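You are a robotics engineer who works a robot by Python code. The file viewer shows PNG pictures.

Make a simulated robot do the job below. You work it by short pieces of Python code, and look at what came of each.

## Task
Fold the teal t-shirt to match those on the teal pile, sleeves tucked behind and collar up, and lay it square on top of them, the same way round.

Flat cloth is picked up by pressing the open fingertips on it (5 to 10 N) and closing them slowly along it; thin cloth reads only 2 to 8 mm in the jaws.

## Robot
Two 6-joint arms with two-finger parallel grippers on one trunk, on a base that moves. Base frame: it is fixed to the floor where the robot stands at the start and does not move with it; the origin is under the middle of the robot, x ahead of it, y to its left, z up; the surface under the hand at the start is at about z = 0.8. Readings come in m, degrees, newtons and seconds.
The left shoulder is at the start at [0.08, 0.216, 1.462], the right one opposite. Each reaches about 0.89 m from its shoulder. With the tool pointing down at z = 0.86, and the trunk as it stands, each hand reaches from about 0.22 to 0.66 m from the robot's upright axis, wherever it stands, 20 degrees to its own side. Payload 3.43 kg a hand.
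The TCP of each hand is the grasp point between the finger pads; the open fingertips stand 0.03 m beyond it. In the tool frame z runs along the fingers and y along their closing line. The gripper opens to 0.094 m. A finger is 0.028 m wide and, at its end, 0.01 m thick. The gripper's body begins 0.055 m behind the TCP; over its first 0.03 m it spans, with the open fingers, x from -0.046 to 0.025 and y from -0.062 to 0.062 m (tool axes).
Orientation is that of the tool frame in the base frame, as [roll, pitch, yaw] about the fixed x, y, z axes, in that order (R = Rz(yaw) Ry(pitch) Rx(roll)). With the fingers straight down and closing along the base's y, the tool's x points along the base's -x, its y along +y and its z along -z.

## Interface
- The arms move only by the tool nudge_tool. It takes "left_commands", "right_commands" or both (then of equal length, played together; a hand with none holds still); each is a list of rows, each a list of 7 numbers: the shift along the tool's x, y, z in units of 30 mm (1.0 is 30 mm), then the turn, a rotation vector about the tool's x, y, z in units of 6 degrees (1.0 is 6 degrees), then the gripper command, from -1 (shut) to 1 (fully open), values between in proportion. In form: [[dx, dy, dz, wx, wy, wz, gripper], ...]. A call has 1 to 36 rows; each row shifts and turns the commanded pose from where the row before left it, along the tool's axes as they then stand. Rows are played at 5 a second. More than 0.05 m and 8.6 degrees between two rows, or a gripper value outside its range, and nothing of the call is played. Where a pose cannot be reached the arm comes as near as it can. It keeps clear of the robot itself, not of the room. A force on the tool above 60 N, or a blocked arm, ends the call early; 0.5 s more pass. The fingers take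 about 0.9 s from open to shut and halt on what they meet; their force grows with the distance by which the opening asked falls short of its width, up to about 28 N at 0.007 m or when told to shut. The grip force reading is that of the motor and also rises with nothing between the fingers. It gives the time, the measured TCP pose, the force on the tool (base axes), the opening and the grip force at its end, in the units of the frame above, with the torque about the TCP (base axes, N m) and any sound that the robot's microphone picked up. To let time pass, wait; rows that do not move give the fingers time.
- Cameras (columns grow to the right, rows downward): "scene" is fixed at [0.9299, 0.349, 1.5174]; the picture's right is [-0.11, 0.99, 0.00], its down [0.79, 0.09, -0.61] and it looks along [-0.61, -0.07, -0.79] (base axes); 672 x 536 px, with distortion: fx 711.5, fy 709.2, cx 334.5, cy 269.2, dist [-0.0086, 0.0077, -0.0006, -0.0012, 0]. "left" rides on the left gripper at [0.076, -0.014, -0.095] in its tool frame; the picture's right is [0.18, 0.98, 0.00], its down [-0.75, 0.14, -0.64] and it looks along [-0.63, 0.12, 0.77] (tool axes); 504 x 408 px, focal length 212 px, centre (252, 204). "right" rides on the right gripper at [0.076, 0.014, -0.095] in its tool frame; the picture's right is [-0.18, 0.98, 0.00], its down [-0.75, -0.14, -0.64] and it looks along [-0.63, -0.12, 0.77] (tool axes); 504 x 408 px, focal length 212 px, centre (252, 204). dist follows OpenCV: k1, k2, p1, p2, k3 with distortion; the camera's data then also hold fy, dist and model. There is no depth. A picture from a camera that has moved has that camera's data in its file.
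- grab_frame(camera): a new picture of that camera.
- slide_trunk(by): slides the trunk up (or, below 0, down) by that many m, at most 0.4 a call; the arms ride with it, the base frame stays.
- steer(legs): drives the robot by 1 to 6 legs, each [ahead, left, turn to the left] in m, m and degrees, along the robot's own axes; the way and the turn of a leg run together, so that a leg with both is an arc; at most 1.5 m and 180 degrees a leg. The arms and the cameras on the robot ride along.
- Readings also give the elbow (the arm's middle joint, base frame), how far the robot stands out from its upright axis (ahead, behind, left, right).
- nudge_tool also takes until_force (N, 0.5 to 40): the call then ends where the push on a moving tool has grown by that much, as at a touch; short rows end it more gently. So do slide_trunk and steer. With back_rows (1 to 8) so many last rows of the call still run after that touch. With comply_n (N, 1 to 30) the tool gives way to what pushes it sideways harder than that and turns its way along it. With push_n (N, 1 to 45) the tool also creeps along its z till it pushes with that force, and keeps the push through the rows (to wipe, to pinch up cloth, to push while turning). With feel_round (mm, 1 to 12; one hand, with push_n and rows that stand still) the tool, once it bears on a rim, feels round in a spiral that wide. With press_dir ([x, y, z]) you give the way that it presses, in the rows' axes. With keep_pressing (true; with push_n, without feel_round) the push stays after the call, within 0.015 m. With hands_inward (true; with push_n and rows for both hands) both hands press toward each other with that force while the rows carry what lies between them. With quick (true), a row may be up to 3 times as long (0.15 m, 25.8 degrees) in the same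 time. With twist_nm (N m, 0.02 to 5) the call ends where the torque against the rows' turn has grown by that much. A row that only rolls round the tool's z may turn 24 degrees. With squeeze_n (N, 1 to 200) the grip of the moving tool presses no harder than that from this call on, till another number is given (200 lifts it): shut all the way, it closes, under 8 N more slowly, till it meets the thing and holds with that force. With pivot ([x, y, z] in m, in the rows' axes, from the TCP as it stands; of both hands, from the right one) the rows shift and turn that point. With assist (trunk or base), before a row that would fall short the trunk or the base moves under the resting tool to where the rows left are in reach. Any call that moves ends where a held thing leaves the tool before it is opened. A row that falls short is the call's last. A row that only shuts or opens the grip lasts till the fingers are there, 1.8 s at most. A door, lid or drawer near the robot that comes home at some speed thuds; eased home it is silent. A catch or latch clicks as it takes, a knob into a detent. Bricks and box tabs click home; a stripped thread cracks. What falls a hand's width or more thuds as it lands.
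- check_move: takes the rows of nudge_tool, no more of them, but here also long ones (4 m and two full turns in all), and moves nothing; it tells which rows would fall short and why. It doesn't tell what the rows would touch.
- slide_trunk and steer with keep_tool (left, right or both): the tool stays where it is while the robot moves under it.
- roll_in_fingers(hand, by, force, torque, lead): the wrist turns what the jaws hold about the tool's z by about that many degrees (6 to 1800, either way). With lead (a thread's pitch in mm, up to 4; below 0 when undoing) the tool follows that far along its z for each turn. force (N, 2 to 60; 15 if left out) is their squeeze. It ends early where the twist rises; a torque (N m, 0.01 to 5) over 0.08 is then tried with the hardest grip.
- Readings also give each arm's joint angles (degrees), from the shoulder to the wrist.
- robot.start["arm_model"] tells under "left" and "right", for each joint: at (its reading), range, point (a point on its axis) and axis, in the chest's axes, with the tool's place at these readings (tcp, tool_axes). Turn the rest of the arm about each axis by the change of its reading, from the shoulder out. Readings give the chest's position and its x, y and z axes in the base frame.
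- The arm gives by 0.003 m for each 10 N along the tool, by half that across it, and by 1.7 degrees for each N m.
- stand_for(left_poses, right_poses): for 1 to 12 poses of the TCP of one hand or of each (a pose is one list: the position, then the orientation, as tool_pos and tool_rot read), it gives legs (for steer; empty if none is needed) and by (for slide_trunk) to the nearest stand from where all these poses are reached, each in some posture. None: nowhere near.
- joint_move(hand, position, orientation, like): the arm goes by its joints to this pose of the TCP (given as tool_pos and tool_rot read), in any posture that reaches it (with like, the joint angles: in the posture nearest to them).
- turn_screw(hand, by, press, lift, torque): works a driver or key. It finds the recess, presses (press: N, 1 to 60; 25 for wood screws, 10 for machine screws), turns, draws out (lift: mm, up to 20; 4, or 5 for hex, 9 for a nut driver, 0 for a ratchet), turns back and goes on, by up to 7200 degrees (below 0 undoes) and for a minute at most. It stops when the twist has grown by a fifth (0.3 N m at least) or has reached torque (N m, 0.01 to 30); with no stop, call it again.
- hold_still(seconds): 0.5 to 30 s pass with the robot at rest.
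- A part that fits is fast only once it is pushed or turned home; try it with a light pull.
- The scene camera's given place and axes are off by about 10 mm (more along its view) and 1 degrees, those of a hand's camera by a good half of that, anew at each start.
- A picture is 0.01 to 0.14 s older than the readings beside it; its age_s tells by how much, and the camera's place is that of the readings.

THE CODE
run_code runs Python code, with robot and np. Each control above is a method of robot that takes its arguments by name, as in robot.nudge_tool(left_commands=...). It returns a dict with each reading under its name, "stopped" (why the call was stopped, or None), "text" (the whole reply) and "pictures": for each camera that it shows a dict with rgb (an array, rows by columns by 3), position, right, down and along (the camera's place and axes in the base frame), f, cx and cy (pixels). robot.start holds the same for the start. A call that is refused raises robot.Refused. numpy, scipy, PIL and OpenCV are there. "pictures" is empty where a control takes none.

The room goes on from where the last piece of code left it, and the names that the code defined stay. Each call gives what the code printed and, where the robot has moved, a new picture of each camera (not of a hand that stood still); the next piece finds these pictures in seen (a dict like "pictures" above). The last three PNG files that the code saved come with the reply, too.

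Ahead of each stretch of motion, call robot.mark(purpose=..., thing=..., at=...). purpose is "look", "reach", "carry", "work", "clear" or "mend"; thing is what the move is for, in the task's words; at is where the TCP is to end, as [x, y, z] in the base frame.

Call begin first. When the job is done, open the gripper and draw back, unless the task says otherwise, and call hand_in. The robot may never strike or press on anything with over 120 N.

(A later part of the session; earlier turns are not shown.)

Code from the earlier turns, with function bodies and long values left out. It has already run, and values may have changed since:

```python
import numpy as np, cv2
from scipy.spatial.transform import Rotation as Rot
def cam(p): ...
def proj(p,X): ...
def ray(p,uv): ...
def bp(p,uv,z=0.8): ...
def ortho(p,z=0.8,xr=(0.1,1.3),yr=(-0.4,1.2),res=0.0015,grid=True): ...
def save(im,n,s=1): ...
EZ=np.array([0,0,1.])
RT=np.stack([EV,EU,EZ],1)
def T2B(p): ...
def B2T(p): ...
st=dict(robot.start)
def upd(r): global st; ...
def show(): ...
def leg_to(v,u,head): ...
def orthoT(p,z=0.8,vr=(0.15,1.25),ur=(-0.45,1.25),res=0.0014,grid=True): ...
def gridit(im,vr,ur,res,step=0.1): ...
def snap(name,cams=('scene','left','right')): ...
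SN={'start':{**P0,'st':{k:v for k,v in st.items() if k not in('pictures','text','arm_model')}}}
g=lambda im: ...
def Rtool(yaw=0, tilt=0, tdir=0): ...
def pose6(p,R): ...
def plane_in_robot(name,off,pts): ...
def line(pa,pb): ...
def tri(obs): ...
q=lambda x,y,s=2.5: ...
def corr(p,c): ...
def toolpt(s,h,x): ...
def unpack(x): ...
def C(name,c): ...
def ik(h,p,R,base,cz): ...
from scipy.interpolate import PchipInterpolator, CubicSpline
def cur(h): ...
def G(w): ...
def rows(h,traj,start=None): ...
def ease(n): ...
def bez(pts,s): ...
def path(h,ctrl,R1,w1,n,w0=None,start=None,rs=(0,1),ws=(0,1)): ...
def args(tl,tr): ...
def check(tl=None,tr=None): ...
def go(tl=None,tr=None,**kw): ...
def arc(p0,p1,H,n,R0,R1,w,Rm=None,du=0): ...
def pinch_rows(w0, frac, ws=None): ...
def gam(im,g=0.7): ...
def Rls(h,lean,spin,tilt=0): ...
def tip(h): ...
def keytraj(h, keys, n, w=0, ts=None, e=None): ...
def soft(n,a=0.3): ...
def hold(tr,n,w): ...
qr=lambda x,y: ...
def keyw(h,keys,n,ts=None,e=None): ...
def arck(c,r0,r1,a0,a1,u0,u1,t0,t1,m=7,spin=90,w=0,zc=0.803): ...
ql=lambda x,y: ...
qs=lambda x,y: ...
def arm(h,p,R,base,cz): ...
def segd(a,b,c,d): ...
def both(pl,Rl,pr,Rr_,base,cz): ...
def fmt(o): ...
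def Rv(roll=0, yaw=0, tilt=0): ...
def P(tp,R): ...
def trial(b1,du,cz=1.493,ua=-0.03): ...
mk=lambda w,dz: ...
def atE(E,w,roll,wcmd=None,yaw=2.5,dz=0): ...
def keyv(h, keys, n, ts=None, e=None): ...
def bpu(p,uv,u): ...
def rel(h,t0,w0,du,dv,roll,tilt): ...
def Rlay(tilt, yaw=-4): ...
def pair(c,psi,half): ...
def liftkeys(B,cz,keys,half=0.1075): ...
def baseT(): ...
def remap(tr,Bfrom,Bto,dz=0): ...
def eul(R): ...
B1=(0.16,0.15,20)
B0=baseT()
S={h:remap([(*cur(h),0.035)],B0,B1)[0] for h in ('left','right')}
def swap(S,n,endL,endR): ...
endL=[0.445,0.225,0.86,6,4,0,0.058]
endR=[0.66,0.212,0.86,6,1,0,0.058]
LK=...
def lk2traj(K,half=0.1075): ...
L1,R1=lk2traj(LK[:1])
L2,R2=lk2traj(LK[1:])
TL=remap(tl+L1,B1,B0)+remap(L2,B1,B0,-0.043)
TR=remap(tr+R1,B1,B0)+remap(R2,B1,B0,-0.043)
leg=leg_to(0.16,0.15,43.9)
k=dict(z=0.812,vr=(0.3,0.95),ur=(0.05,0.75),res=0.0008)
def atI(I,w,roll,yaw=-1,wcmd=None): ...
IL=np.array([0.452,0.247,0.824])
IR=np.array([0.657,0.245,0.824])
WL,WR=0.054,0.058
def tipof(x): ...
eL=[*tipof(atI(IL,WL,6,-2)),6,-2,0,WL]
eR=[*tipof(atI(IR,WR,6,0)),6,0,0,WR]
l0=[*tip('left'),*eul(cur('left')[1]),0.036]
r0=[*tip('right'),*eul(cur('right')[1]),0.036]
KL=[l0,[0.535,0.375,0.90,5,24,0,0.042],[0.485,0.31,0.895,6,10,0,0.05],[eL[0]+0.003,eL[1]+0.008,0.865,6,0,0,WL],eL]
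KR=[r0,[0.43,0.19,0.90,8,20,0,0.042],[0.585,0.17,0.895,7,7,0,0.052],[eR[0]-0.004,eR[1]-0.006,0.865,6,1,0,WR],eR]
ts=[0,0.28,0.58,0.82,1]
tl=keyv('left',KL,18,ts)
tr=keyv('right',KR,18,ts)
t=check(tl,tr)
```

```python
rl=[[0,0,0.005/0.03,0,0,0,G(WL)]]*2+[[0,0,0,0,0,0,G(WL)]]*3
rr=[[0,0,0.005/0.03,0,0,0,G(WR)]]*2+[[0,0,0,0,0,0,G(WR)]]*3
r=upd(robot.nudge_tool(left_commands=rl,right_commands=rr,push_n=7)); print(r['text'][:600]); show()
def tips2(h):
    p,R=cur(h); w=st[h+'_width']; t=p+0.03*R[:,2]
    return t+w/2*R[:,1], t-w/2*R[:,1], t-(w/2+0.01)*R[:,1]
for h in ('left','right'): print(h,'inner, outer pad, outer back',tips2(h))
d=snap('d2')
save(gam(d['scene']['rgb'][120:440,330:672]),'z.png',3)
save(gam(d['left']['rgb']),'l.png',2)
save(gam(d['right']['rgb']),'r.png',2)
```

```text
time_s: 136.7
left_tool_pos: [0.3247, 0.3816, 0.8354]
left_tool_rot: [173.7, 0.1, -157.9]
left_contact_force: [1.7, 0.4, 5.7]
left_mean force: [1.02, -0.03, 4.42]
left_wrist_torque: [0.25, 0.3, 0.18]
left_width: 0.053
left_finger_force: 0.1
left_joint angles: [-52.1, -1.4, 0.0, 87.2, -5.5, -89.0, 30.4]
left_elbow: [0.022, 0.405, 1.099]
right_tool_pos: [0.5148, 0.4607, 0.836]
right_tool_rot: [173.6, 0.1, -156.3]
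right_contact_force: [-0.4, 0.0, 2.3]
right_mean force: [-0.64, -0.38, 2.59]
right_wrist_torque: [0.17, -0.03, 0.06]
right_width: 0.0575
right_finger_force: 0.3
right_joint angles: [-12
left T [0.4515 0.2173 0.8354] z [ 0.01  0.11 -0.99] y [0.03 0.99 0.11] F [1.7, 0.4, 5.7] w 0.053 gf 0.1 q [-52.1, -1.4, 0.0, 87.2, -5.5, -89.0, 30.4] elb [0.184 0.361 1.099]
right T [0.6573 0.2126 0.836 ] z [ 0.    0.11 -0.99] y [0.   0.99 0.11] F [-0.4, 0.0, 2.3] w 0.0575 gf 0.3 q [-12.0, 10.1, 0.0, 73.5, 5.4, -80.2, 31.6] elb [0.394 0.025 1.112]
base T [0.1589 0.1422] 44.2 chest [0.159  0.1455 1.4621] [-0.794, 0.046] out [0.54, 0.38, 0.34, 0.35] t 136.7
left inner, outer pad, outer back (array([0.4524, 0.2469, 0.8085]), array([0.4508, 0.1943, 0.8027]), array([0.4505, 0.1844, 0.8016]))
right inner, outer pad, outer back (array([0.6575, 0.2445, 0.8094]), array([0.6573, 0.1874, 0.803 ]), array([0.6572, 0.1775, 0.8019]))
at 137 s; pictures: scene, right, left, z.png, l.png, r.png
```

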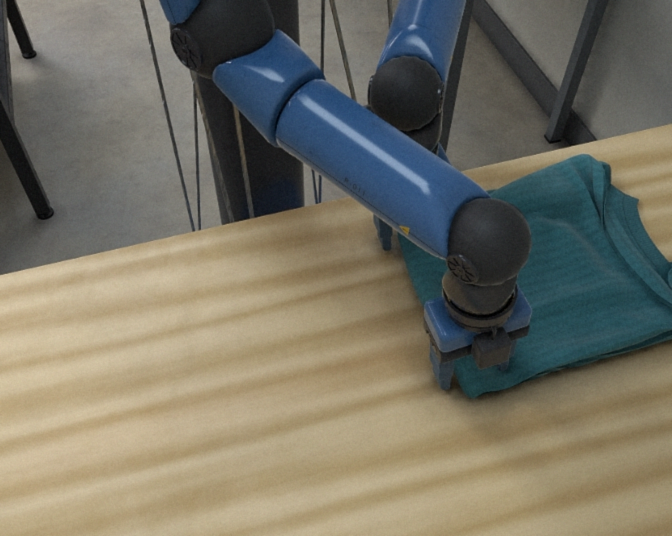

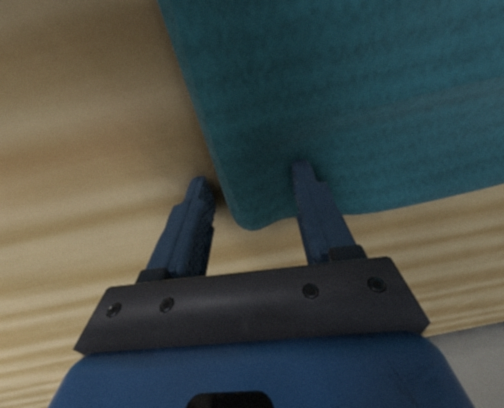

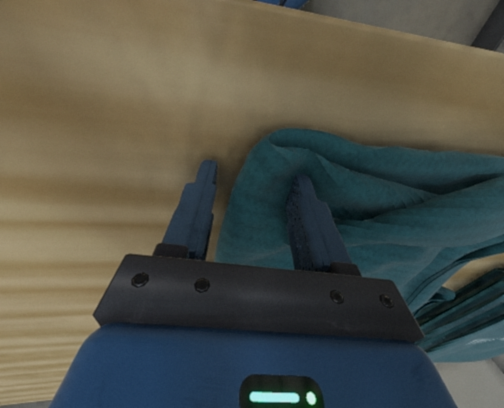

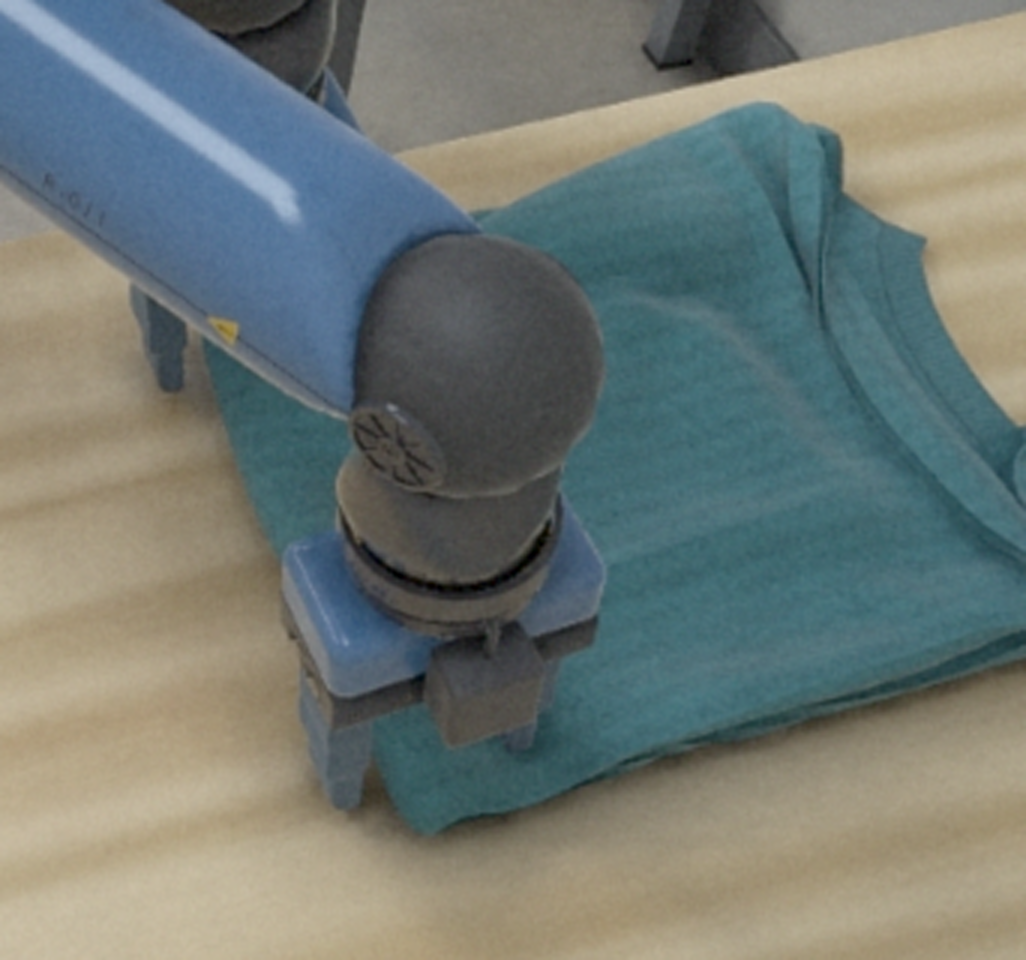

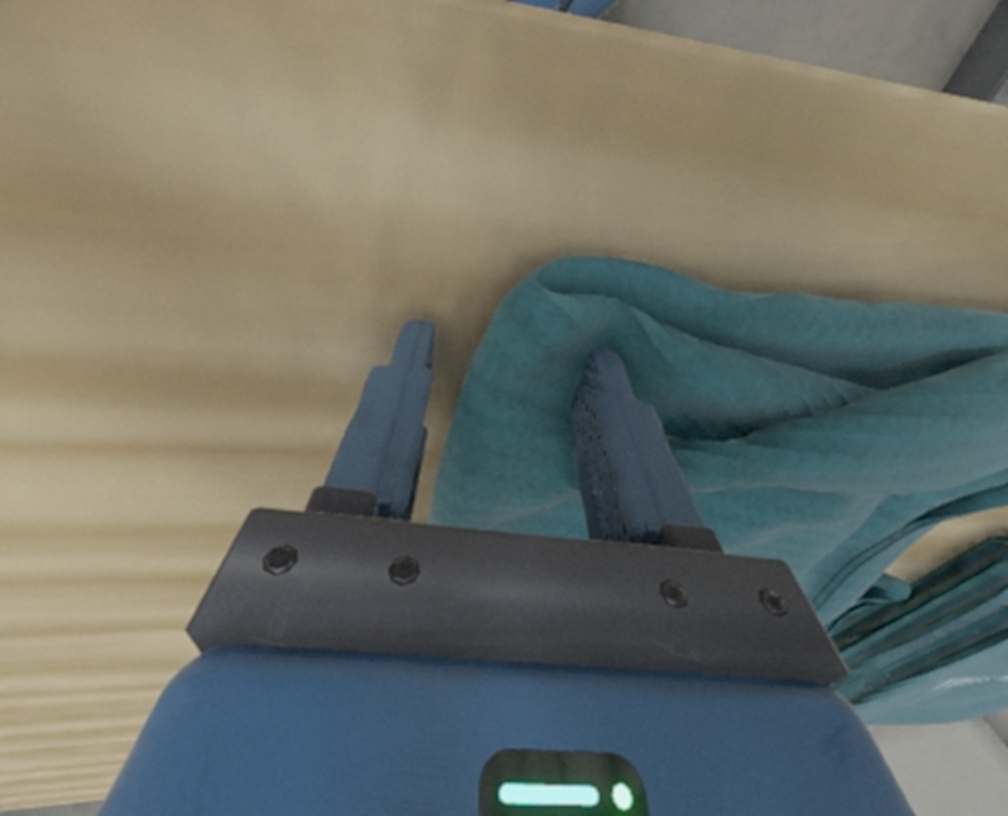

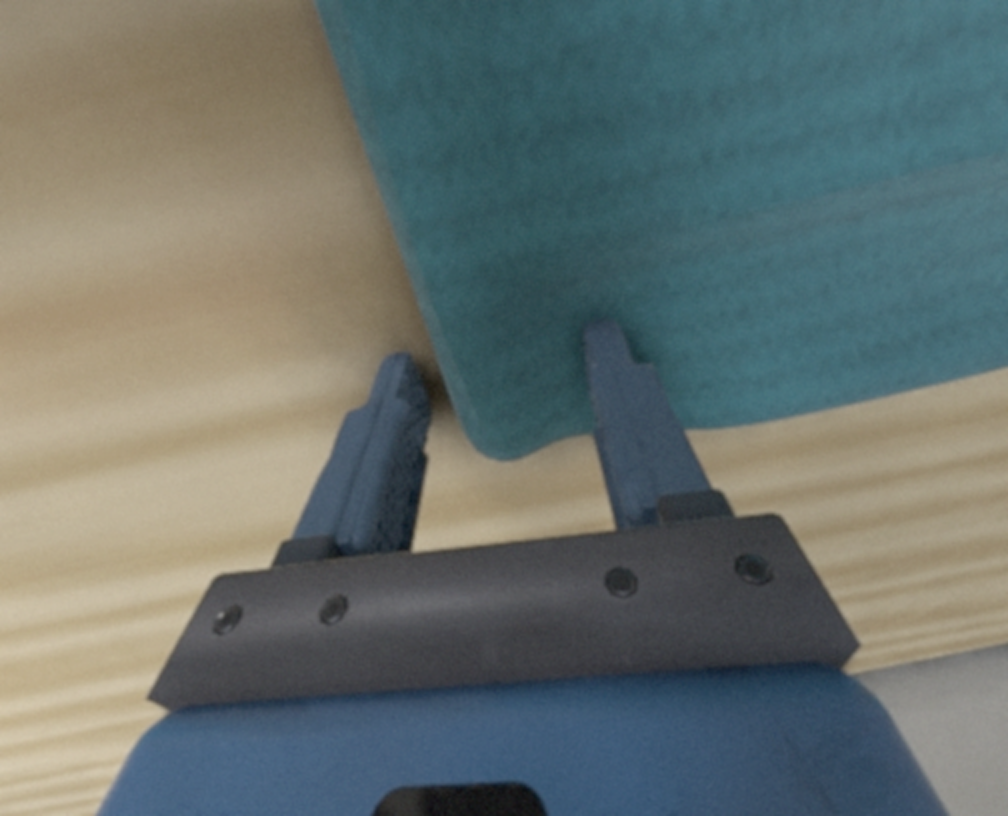

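```python
def scoop(h,w0,n=8):
    I=tips2(h)[0]; e=eul(cur(h)[1]); out=[]
    def at(w,th,wc): 
        R=Rv(th,e[1],e[2]); return (I-w/2*R[:,1]-0.03*R[:,2],R,wc)
    wm=st[h+'_width']
    out+=[at(wm,e[0],w0)]*2
    for w in np.linspace(wm,0.013,n+1)[1:]:
        we=max(w,0.015); th=min(13,max(e[0],np.degrees(np.arcsin(0.0068/(we+0.01)))))
        out.append(at(we,th,w))
    out+=[at(0.015,13,0.0)]*3
    return out
tl=scoop('left',WL); tr=scoop('right',WR)
t=check(tl,tr)
if 'every row' in t:
    r=go(tl,tr,push_n=7); show()
    for h in ('left','right'): print(h,'inner, outer pad, outer back',tips2(h))
    d=snap('d3')
    save(gam(d['scene']['rgb'][120:440,330:672]),'z.png',3)
    save(gam(d['left']['rgb']),'l.png',2)
    save(gam(d['right']['rgb']),'r.png',2)
```

```text
left_commands 13 max step 0.002 m 1.6 deg
right_commands 13 max step 0.003 m 1.6 deg
every row is in reach
left T [0.4519 0.2318 0.8381] z [ 0.01  0.22 -0.97] y [0.03 0.97 0.22] F [0.6, -0.3, 6.9] w 0.008 gf 25.3 q [-53.2, -0.6, 0.0, 86.1, -11.0, -92.2, 31.3] elb [0.188 0.358 1.099]
right T [0.6569 0.2309 0.8362] z [ 0.    0.22 -0.98] y [0.   0.98 0.22] F [1.7, -3.1, 6.5] w 0.009 gf 27.2 q [-11.6, 9.8, 0.0, 73.1, 10.9, -76.4, 29.9] elb [0.393 0.023 1.112]
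base T [0.159  0.1423] 44.2 chest [0.1584 0.1451 1.4621] [-0.794, 0.046] out [0.54, 0.38, 0.34, 0.35] t 139.7
left inner, outer pad, outer back (array([0.4522, 0.2424, 0.8098]), array([0.452 , 0.2346, 0.808 ]), array([0.4516, 0.2249, 0.8057]))
right inner, outer pad, outer back (array([0.657 , 0.2418, 0.8079]), array([0.657 , 0.233 , 0.8059]), array([0.657 , 0.2233, 0.8038]))
at 140 s; pictures: scene, right, left, z.png, l.png, r.png
```

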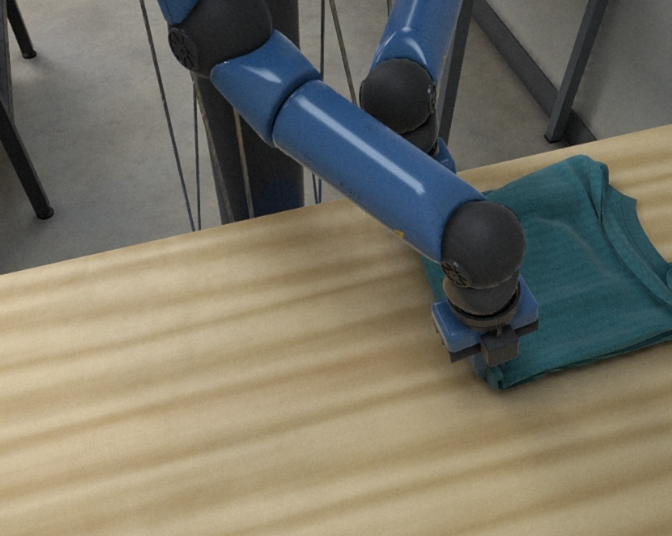

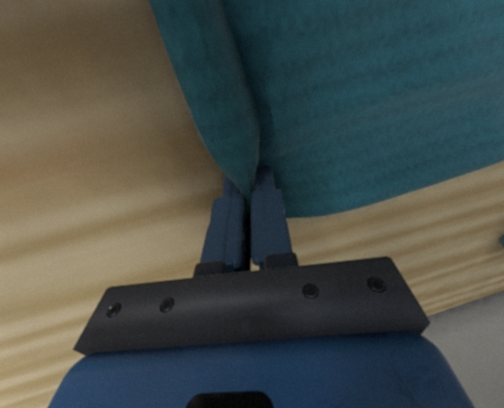

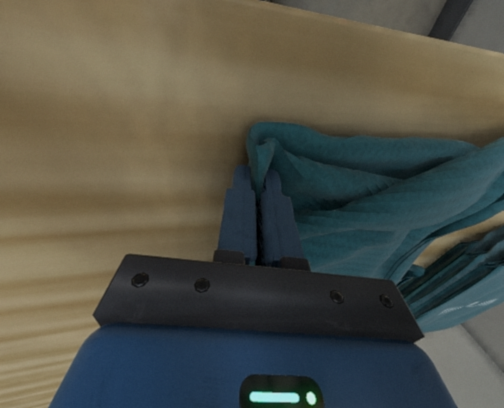

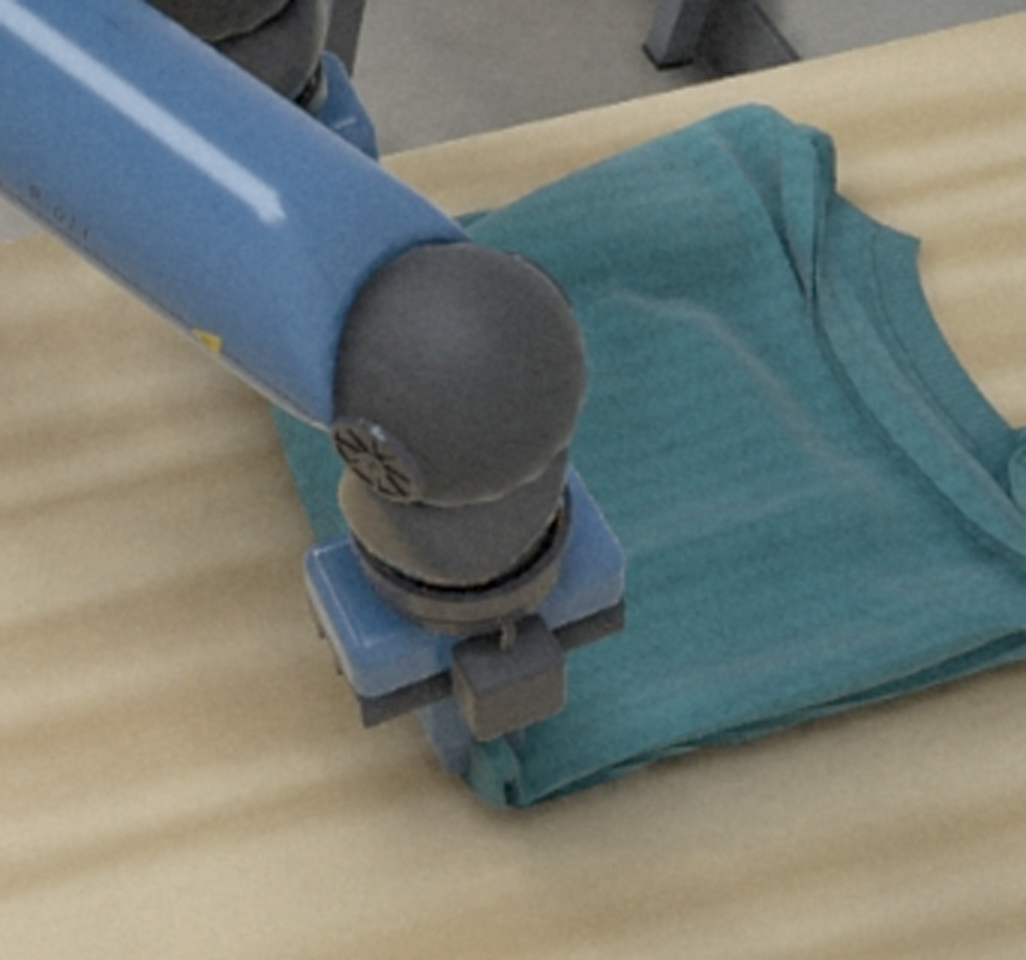

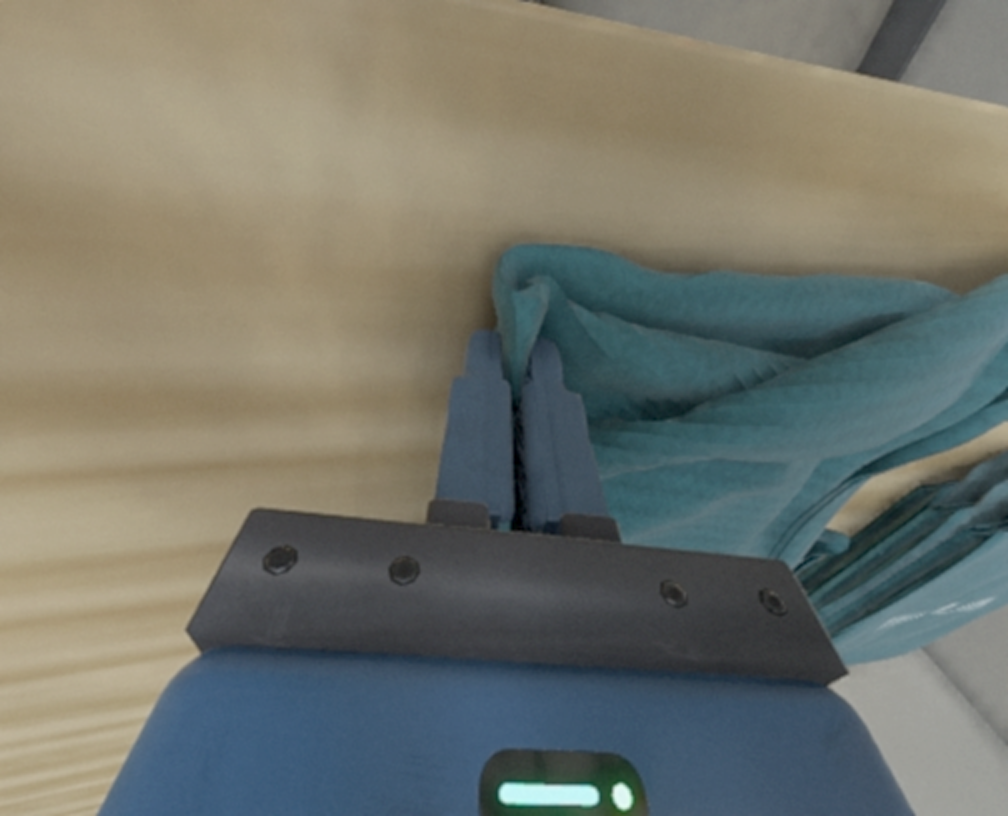

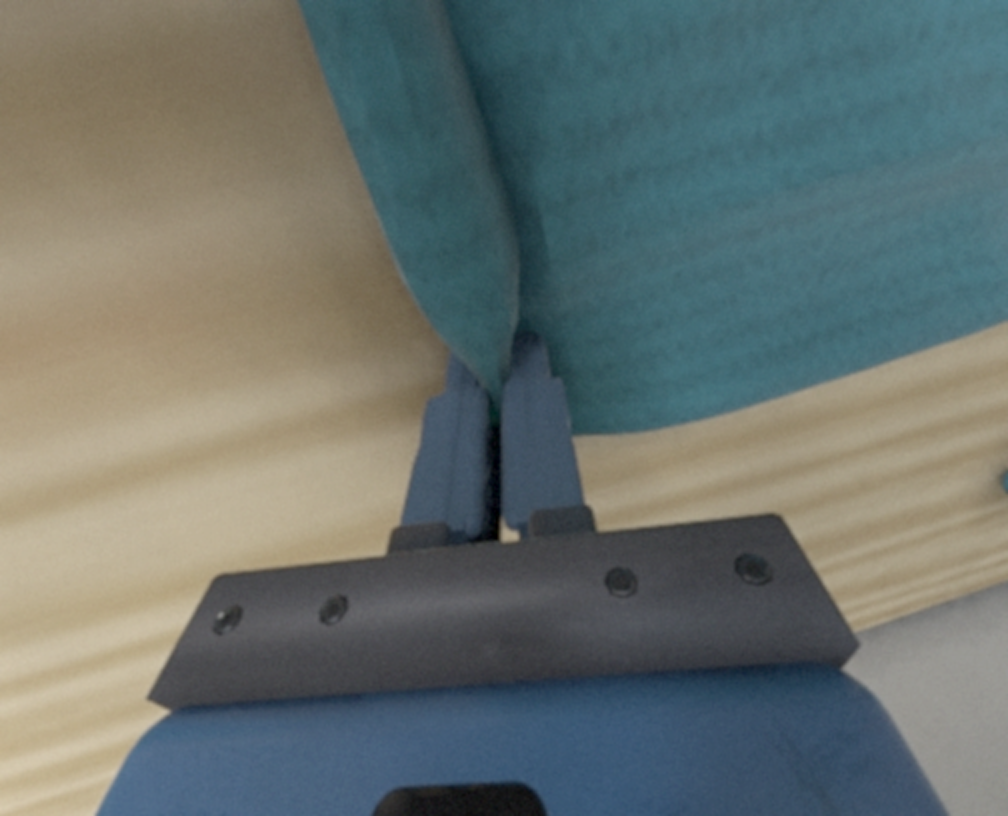

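```python
def pairkeys(K,n,half,ts=None,e=None,w=0.0,start=True):
    # K rows: centre v,u,z of the tips, psi, roll, tilt left, tilt right [, half]
    K=np.array(K,float); ts=np.linspace(0,1,len(K)) if ts is None else ts
    f=PchipInterpolator(ts,K); L=[];Rr_=[]
    for s in (soft(n,0.4) if e is None else e):
        k=f(min(s,1)); a,b=pair(k[:3],k[3],k[7] if len(k)>7 else half)
        Rl=Rv(k[4],k[3],k[5]); Rr=Rv(k[4],k[3],k[6])
        L.append((P(a,Rl),Rl,w)); Rr_.append((P(b,Rr),Rr,w))
    return L,Rr_
def curkey():
    a,b=tip('left'),tip('right'); c=(a+b)/2; dd=b-a; el,er=eul(cur('left')[1]),eul(cur('right')[1])
    return [*c,np.degrees(np.arctan2(dd[1],dd[0])),(el[0]+er[0])/2,el[2],er[2],np.hypot(dd[0],dd[1])/2]
k0=curkey(); print(np.round(k0,4))
HALF=0.1035
K=[k0,[0.5545,0.246,0.86,-0.5,13,0,0,HALF],[0.557,0.27,0.935,-1,13,3,0,HALF]]
tl,tr=pairkeys(K,7,HALF,ts=[0,0.4,1])
t=check(tl,tr)
if 'every row' in t:
    robot.mark(purpose='carry',thing='folded teal t-shirt onto the teal pile',at=[float(x) for x in T2B([0.86,0.61,0.9])])
    r=go(tl,tr); show()
    d=snap('d4')
    save(gam(d['scene']['rgb'][100:440,330:672]),'z.png',3)
    save(gam(d['left']['rgb']),'l.png',2)
    save(gam(d['right']['rgb']),'r.png',2)
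```

```text
[ 0.5545  0.238   0.8079 -0.3029 12.75    0.      0.2     0.1024]
left_commands 7 max step 0.022 m 1.7 deg
right_commands 7 max step 0.022 m 0.4 deg
every row is in reach
left T [0.4525 0.2675 0.9614] z [ 0.05  0.22 -0.97] y [0.01 0.97 0.22] F [1.0, 1.5, -0.8] w 0.0073 gf 23.0 q [-49.0, -4.6, 0.0, 112.7, -13.7, -111.1, 23.2] elb [0.167 0.372 1.098]
right T [0.661  0.2617 0.9617] z [ 0.    0.22 -0.97] y [0.02 0.97 0.22] F [-1.2, -0.5, 0.3] w 0.0088 gf 27.8 q [-14.7, 11.9, 0.0, 93.1, 10.6, -97.1, 38.0] elb [0.4   0.035 1.115]
base T [0.1589 0.1422] 44.2 chest [0.1601 0.1463 1.4621] [-0.794, 0.046] out [0.55, 0.38, 0.34, 0.35] t 141.5
at 142 s; pictures: scene, right, left, z.png, l.png, r.png
```

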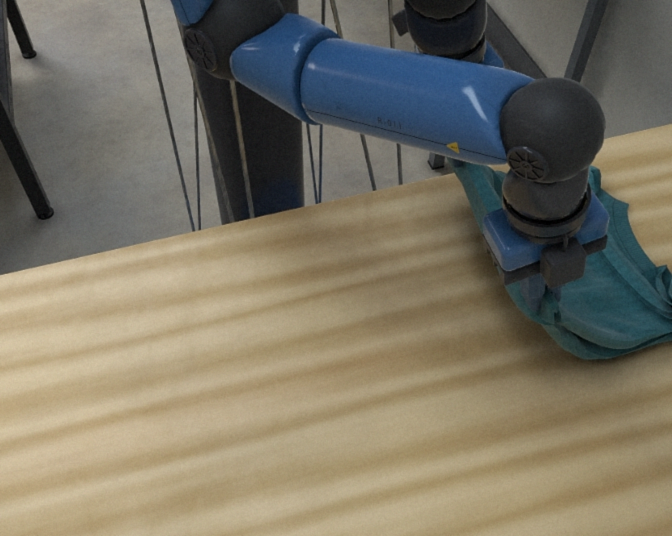

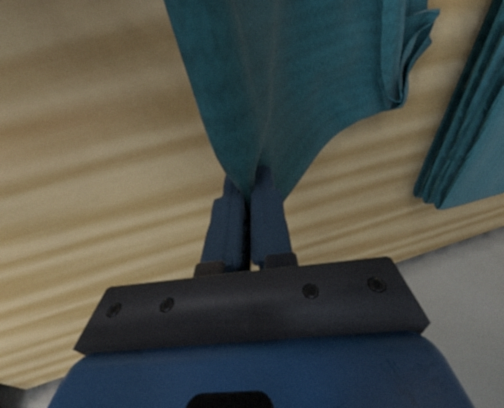

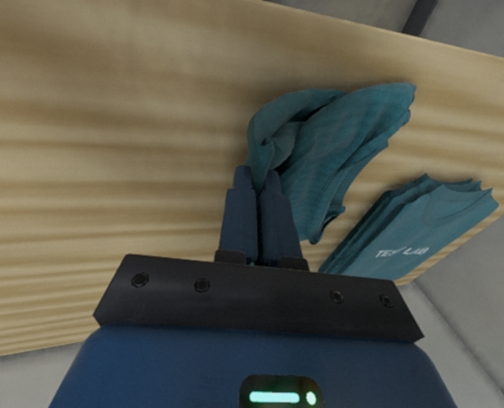

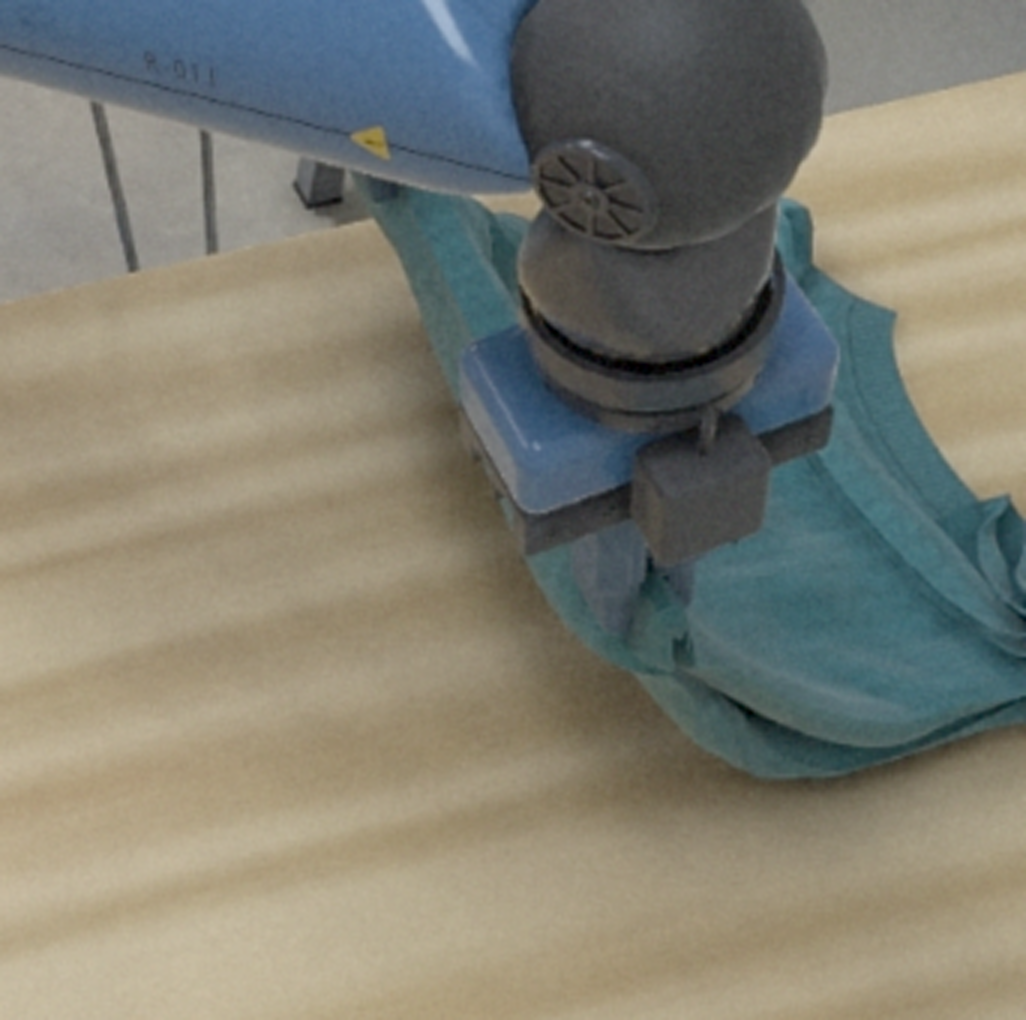

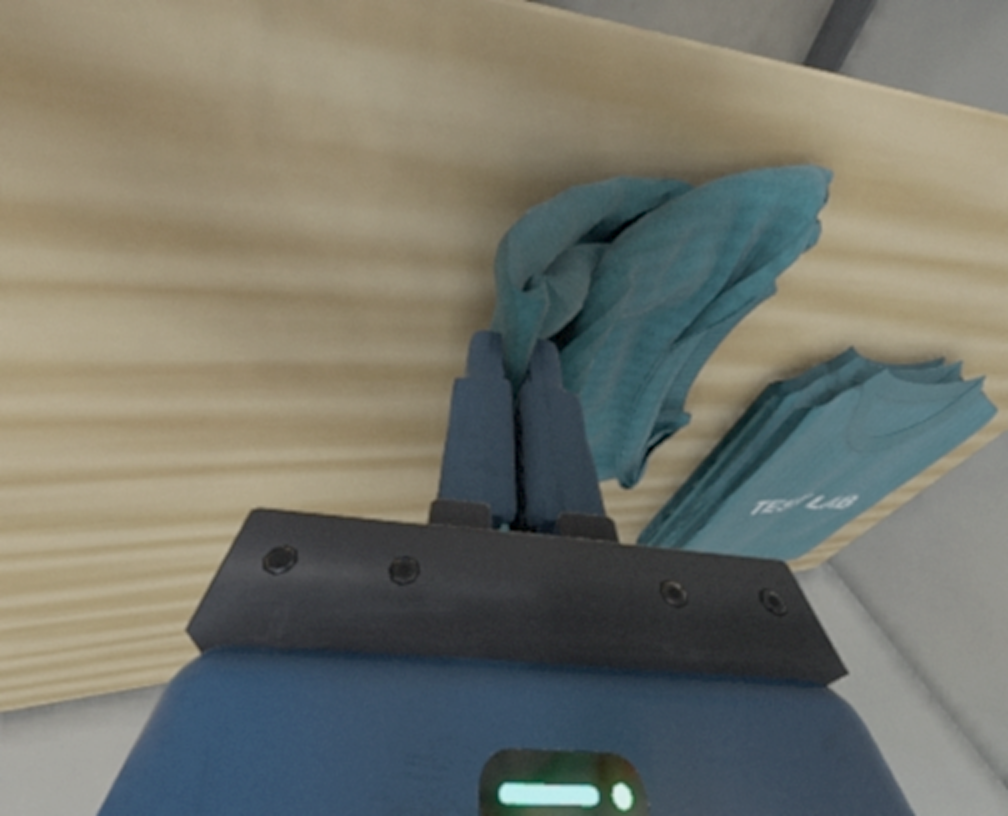

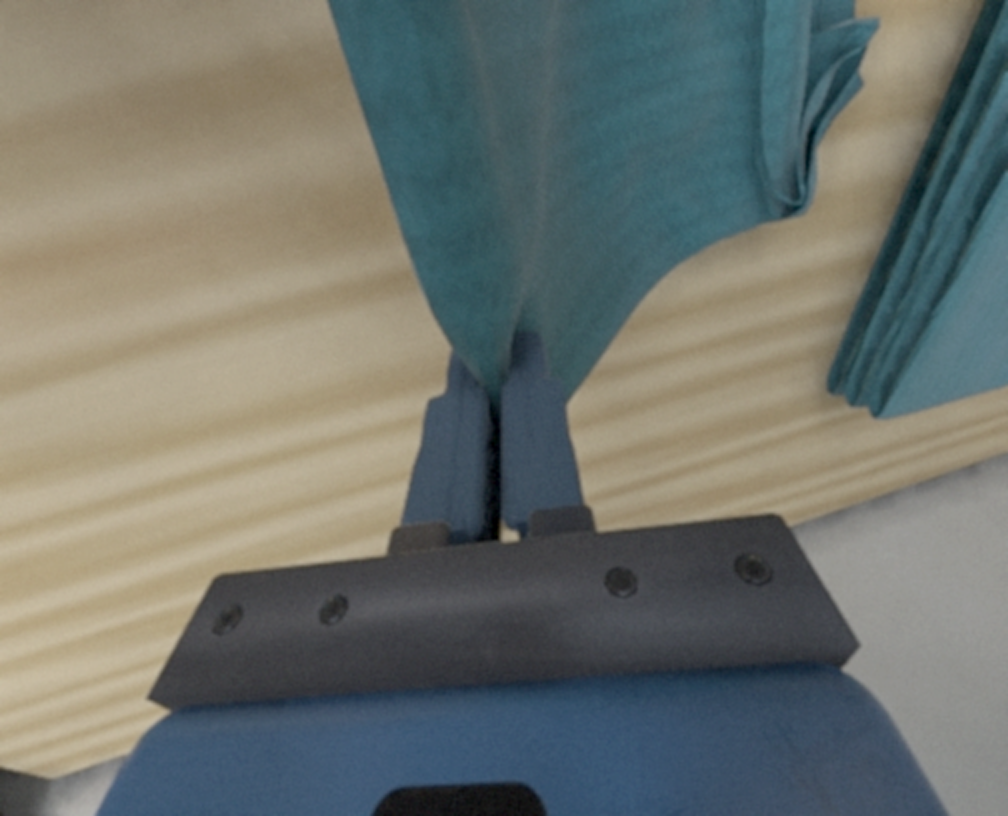

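```python
ps=C('d4','scene')
print('legs',[B2T(x).round(3) for x in bp(ps,[(436,168),(446,167),(553,141),(562,138)],0.0)])
B=baseT(); print(B)
def hang(B,d_,z,roll,psi_rel=-94):
    h=np.radians(B[2]); return [B[0]+d_*np.cos(h),B[1]+d_*np.sin(h),z,B[2]+psi_rel,roll,0,0,HALF]
k0=curkey()
K=[k0,[0.572,0.295,1.0,-6,18,11,1,HALF],[0.592,0.32,1.06,-16,25,18,4,HALF],[0.612,0.335,1.11,-31,33,19,5,HALF],[0.617,0.335,1.15,-50,41,13,3,HALF],hang(B,0.475,1.18,48)]
tl,tr=pairkeys(K,22,HALF,ts=[0,0.2,0.38,0.56,0.76,1])
for a,b in list(zip(tl,tr))[1::2]: print(fmt(both(a[0],a[1],b[0],b[1],B,1.462)))
t=check(tl,tr)
```

```text
legs [array([-0.378,  0.709,  0.   ]), array([-0.374,  0.739,  0.   ]), array([-0.384,  1.104,  0.   ]), array([-0.388,  1.138,  0.   ])]
(np.float64(0.1589395963440502), np.float64(0.14220005173694691), 20.300000000000004)
clr 0.057 | q1 -48 q2 -5 q4 117 q6 112 D 0.420 elz 1.10 | q1 -15 q2 13 q4 95 q6 99 D 0.515 elz 1.12
clr 0.061 | q1 -48 q2 -6 q4 122 q6 113 D 0.396 elz 1.10 | q1 -15 q2 14 q4 98 q6 101 D 0.502 elz 1.12
clr 0.066 | q1 -47 q2 -7 q4 127 q6 114 D 0.369 elz 1.10 | q1 -14 q2 15 q4 102 q6 103 D 0.486 elz 1.12
clr 0.068 | q1 -44 q2 -8 q4 133 q6 111 D 0.340 elz 1.10 | q1 -14 q2 15 q4 107 q6 103 D 0.464 elz 1.12
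clr 0.067 | q1 -40 q2 -7 q4 137 q6 109 D 0.318 elz 1.10 | q1 -14 q2 15 q4 113 q6 102 D 0.439 elz 1.12
clr 0.066 | q1 -35 q2 -6 q4 141 q6 105 D 0.301 elz 1.10 | q1 -14 q2 13 q4 119 q6 100 D 0.410 elz 1.12
clr 0.063 | q1 -30 q2 -4 q4 143 q6 104 D 0.290 elz 1.10 | q1 -15 q2 10 q4 126 q6 100 D 0.375 elz 1.11
clr 0.059 | q1 -26 q2 -2 q4 144 q6 102 D 0.285 elz 1.10 | q1 -18 q2 8 q4 132 q6 99 D 0.345 elz 1.11
clr 0.055 | q1 -24 q2 -1 q4 144 q6 101 D 0.282 elz 1.10 | q1 -22 q2 5 q4 138 q6 99 D 0.317 elz 1.10
clr 0.051 | q1 -23 q2 -0 q4 145 q6 99 D 0.280 elz 1.10 | q1 -26 q2 2 q4 142 q6 100 D 0.294 elz 1.10
clr 0.048 | q1 -24 q2 -0 q4 145 q6 98 D 0.279 elz 1.10 | q1 -30 q2 -1 q4 145 q6 101 D 0.277 elz 1.10
left_commands 22 max step 0.022 m 5.3 deg
right_commands 22 max step 0.017 m 5.4 deg
every row is in reach
at 142 s; pictures: scene
```

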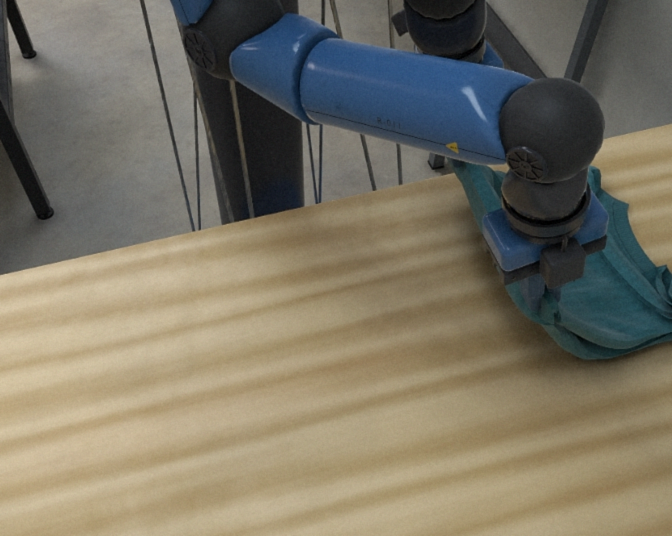

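```python
K[1]=[0.573,0.295,1.0,-6,18,14,1,HALF]
tl,tr=pairkeys(K,22,HALF,ts=[0,0.2,0.38,0.56,0.76,1])
t=check(tl,tr)
if 'every row' in t:
    r=go(tl,tr); show()
    d=snap('d5')
    save(gam(d['scene']['rgb']),'z.png',1.6)
    save(gam(d['left']['rgb']),'l.png',2)
    save(gam(d['right']['rgb']),'r.png',2)
```

```text
left_commands 22 max step 0.022 m 5.3 deg
right_commands 22 max step 0.017 m 5.4 deg
every row is in reach
left T [0.5518 0.4004 1.1997] z [ 0.72  0.21 -0.67] y [0.64 0.2  0.75] F [0.1, 0.6, -2.7] w 0.007 gf 22.1 q [-24.7, -1.0, 0.0, 145.5, -15.7, -97.9, -77.4] elb [0.191 0.374 1.099]
right T [0.6132 0.2001 1.1999] z [ 0.71  0.21 -0.67] y [0.64 0.19 0.74] F [-1.9, 1.3, -1.0] w 0.008 gf 27.3 q [-29.3, -1.0, 0.0, 145.9, -24.1, -101.1, 108.7] elb [ 0.329 -0.006  1.099]
base T [0.1589 0.1422] 44.2 chest [0.16   0.1461 1.4621] [-0.794, 0.046] out [0.49, 0.38, 0.34, 0.35] t 146.8
at 147 s; pictures: scene, right, left, z.png, l.png, r.png
```

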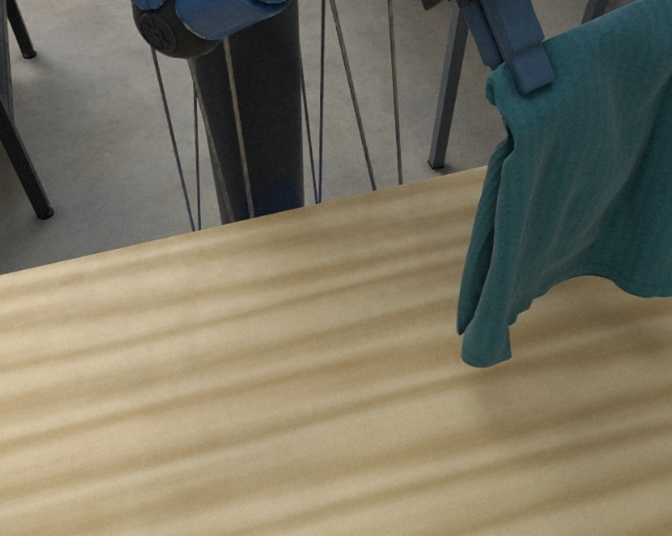

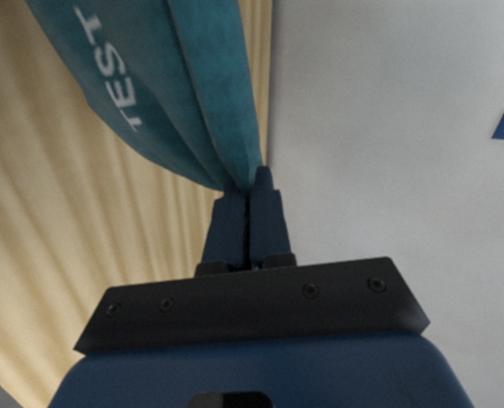

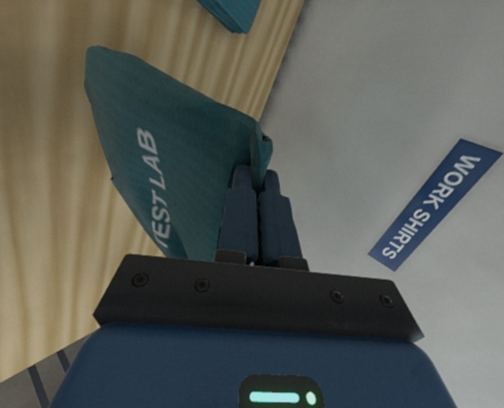

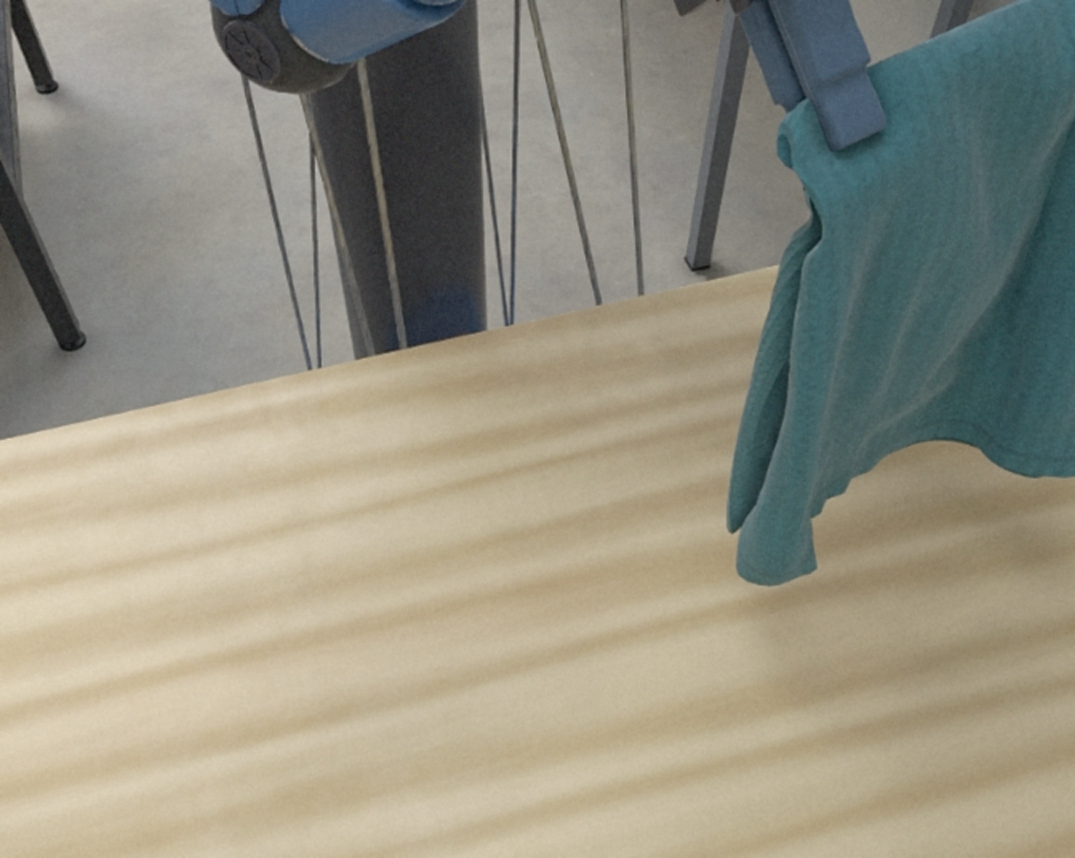

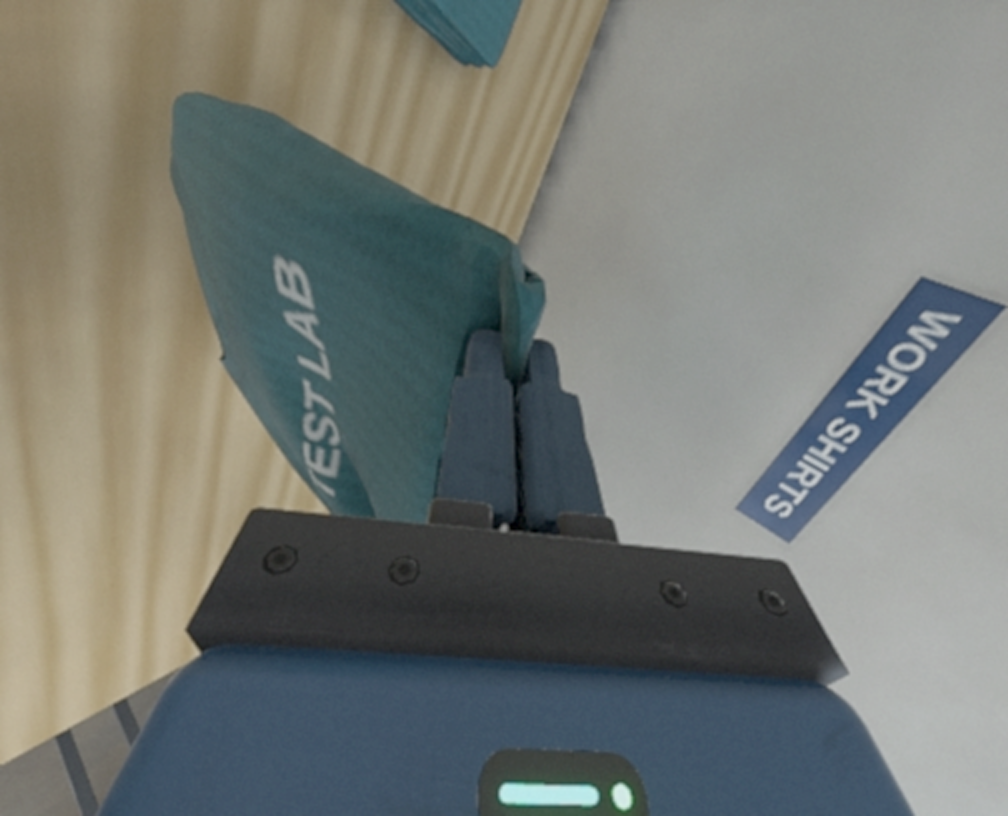

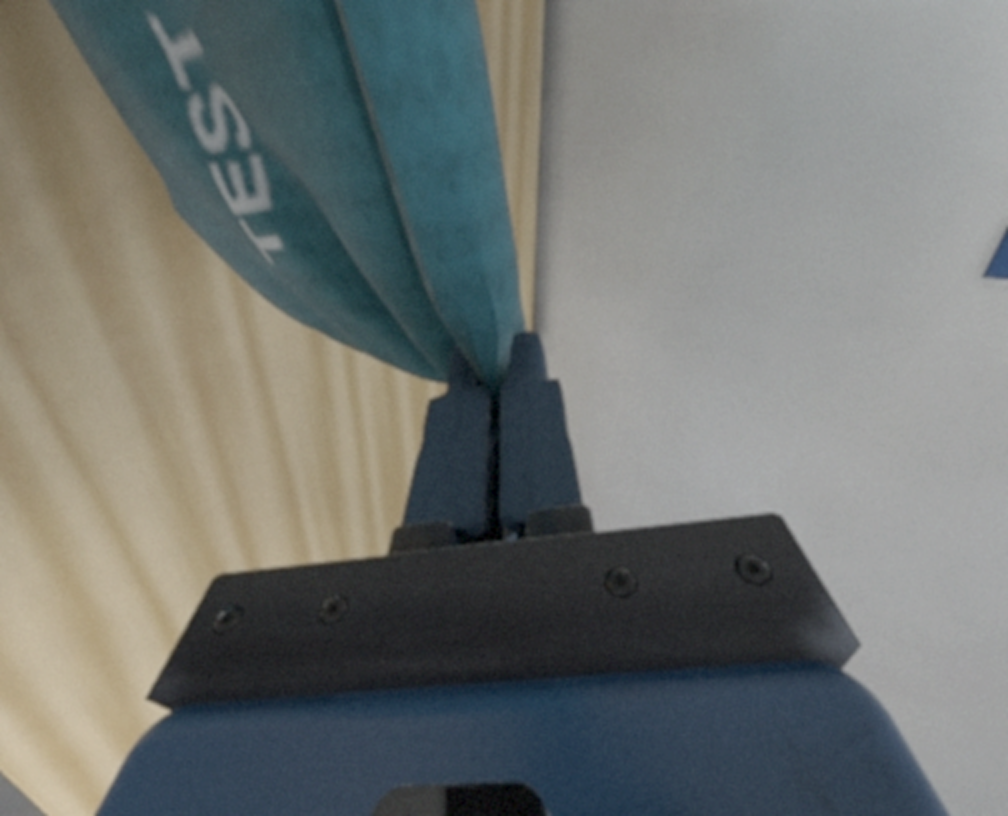

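```python
a,b=tip('left'),tip('right'); c=(a+b)/2; e=(a-b)/np.linalg.norm(a-b); n_=np.cross(e,EZ); print(a,b,n_)
def rayT(p,uv):
    t,r=ray(p,[uv]); return B2T(t),(r@RT)[0]
def loc(X): return np.array([(X-c)@n_,(X-c)@e,X[2]-c[2]]).round(3)
def along(p,uv,zs=(-0.27,-0.29,-0.31,-0.33)):
    t,r=rayT(p,uv); return [loc(t+r*(c[2]+z-t[2])/r[2]).tolist() for z in zs]
ps,pl,pr=C('d5','scene'),C('d5','left'),C('d5','right')
print('fwd,left,up')
for nm,p,uv in [('chest R corner',ps,(459,333)),('hem R corner',ps,(480,366)),('hem R flap',ps,(510,357)),('hem mid',ps,(585,276)),('hem left',ps,(660,297)),('chest L corner',pl,(92,48)),('neck pt',pl,(110,179)),('r edge bump',pr,(88,104))]:
    print(nm,along(p,uv))
print('T of TEST',tri([(pr,(137,126)),(pl,(160,250))]))
save(gam(SN['d5']['scene']['rgb'][0:400,420:672],0.6),'z.png',3)
save(gam(SN['d5']['left']['rgb'][20:280,60:300],0.55),'l.png',4)
save(gam(SN['d5']['right']['rgb'][0:220,10:300],0.55),'r.png',4)
```

```text
[0.5733 0.4068 1.1797] [0.6344 0.2066 1.1797] [ 0.9564  0.2921 -0.    ]
fwd,left,up
chest R corner [[0.024, -0.137, -0.27], [0.016, -0.127, -0.29], [0.008, -0.116, -0.31], [-0.0, -0.105, -0.33]]
hem R corner [[0.064, -0.145, -0.27], [0.057, -0.134, -0.29], [0.051, -0.124, -0.31], [0.044, -0.114, -0.33]]
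hem R flap [[0.073, -0.114, -0.27], [0.066, -0.102, -0.29], [0.06, -0.091, -0.31], [0.054, -0.08, -0.33]]
hem mid [[0.044, 0.02, -0.27], [0.037, 0.036, -0.29], [0.03, 0.052, -0.31], [0.022, 0.068, -0.33]]
hem left [[0.107, 0.065, -0.27], [0.102, 0.083, -0.29], [0.097, 0.1, -0.31], [0.092, 0.118, -0.33]]
chest L corner [[0.008, 0.134, -0.27], [0.014, 0.131, -0.29], [0.021, 0.127, -0.31], [0.027, 0.124, -0.33]]
neck pt [[-0.012, -0.046, -0.27], [-0.007, -0.059, -0.29], [-0.001, -0.073, -0.31], [0.004, -0.087, -0.33]]
r edge bump [[-0.013, -0.056, -0.27], [-0.009, -0.057, -0.29], [-0.005, -0.059, -0.31], [-0.001, -0.061, -0.33]]
T of TEST (array([0.6042, 0.2373, 1.0703]), [0.0013, 0.0013])
at 147 s; pictures: z.png, l.png, r.png
```

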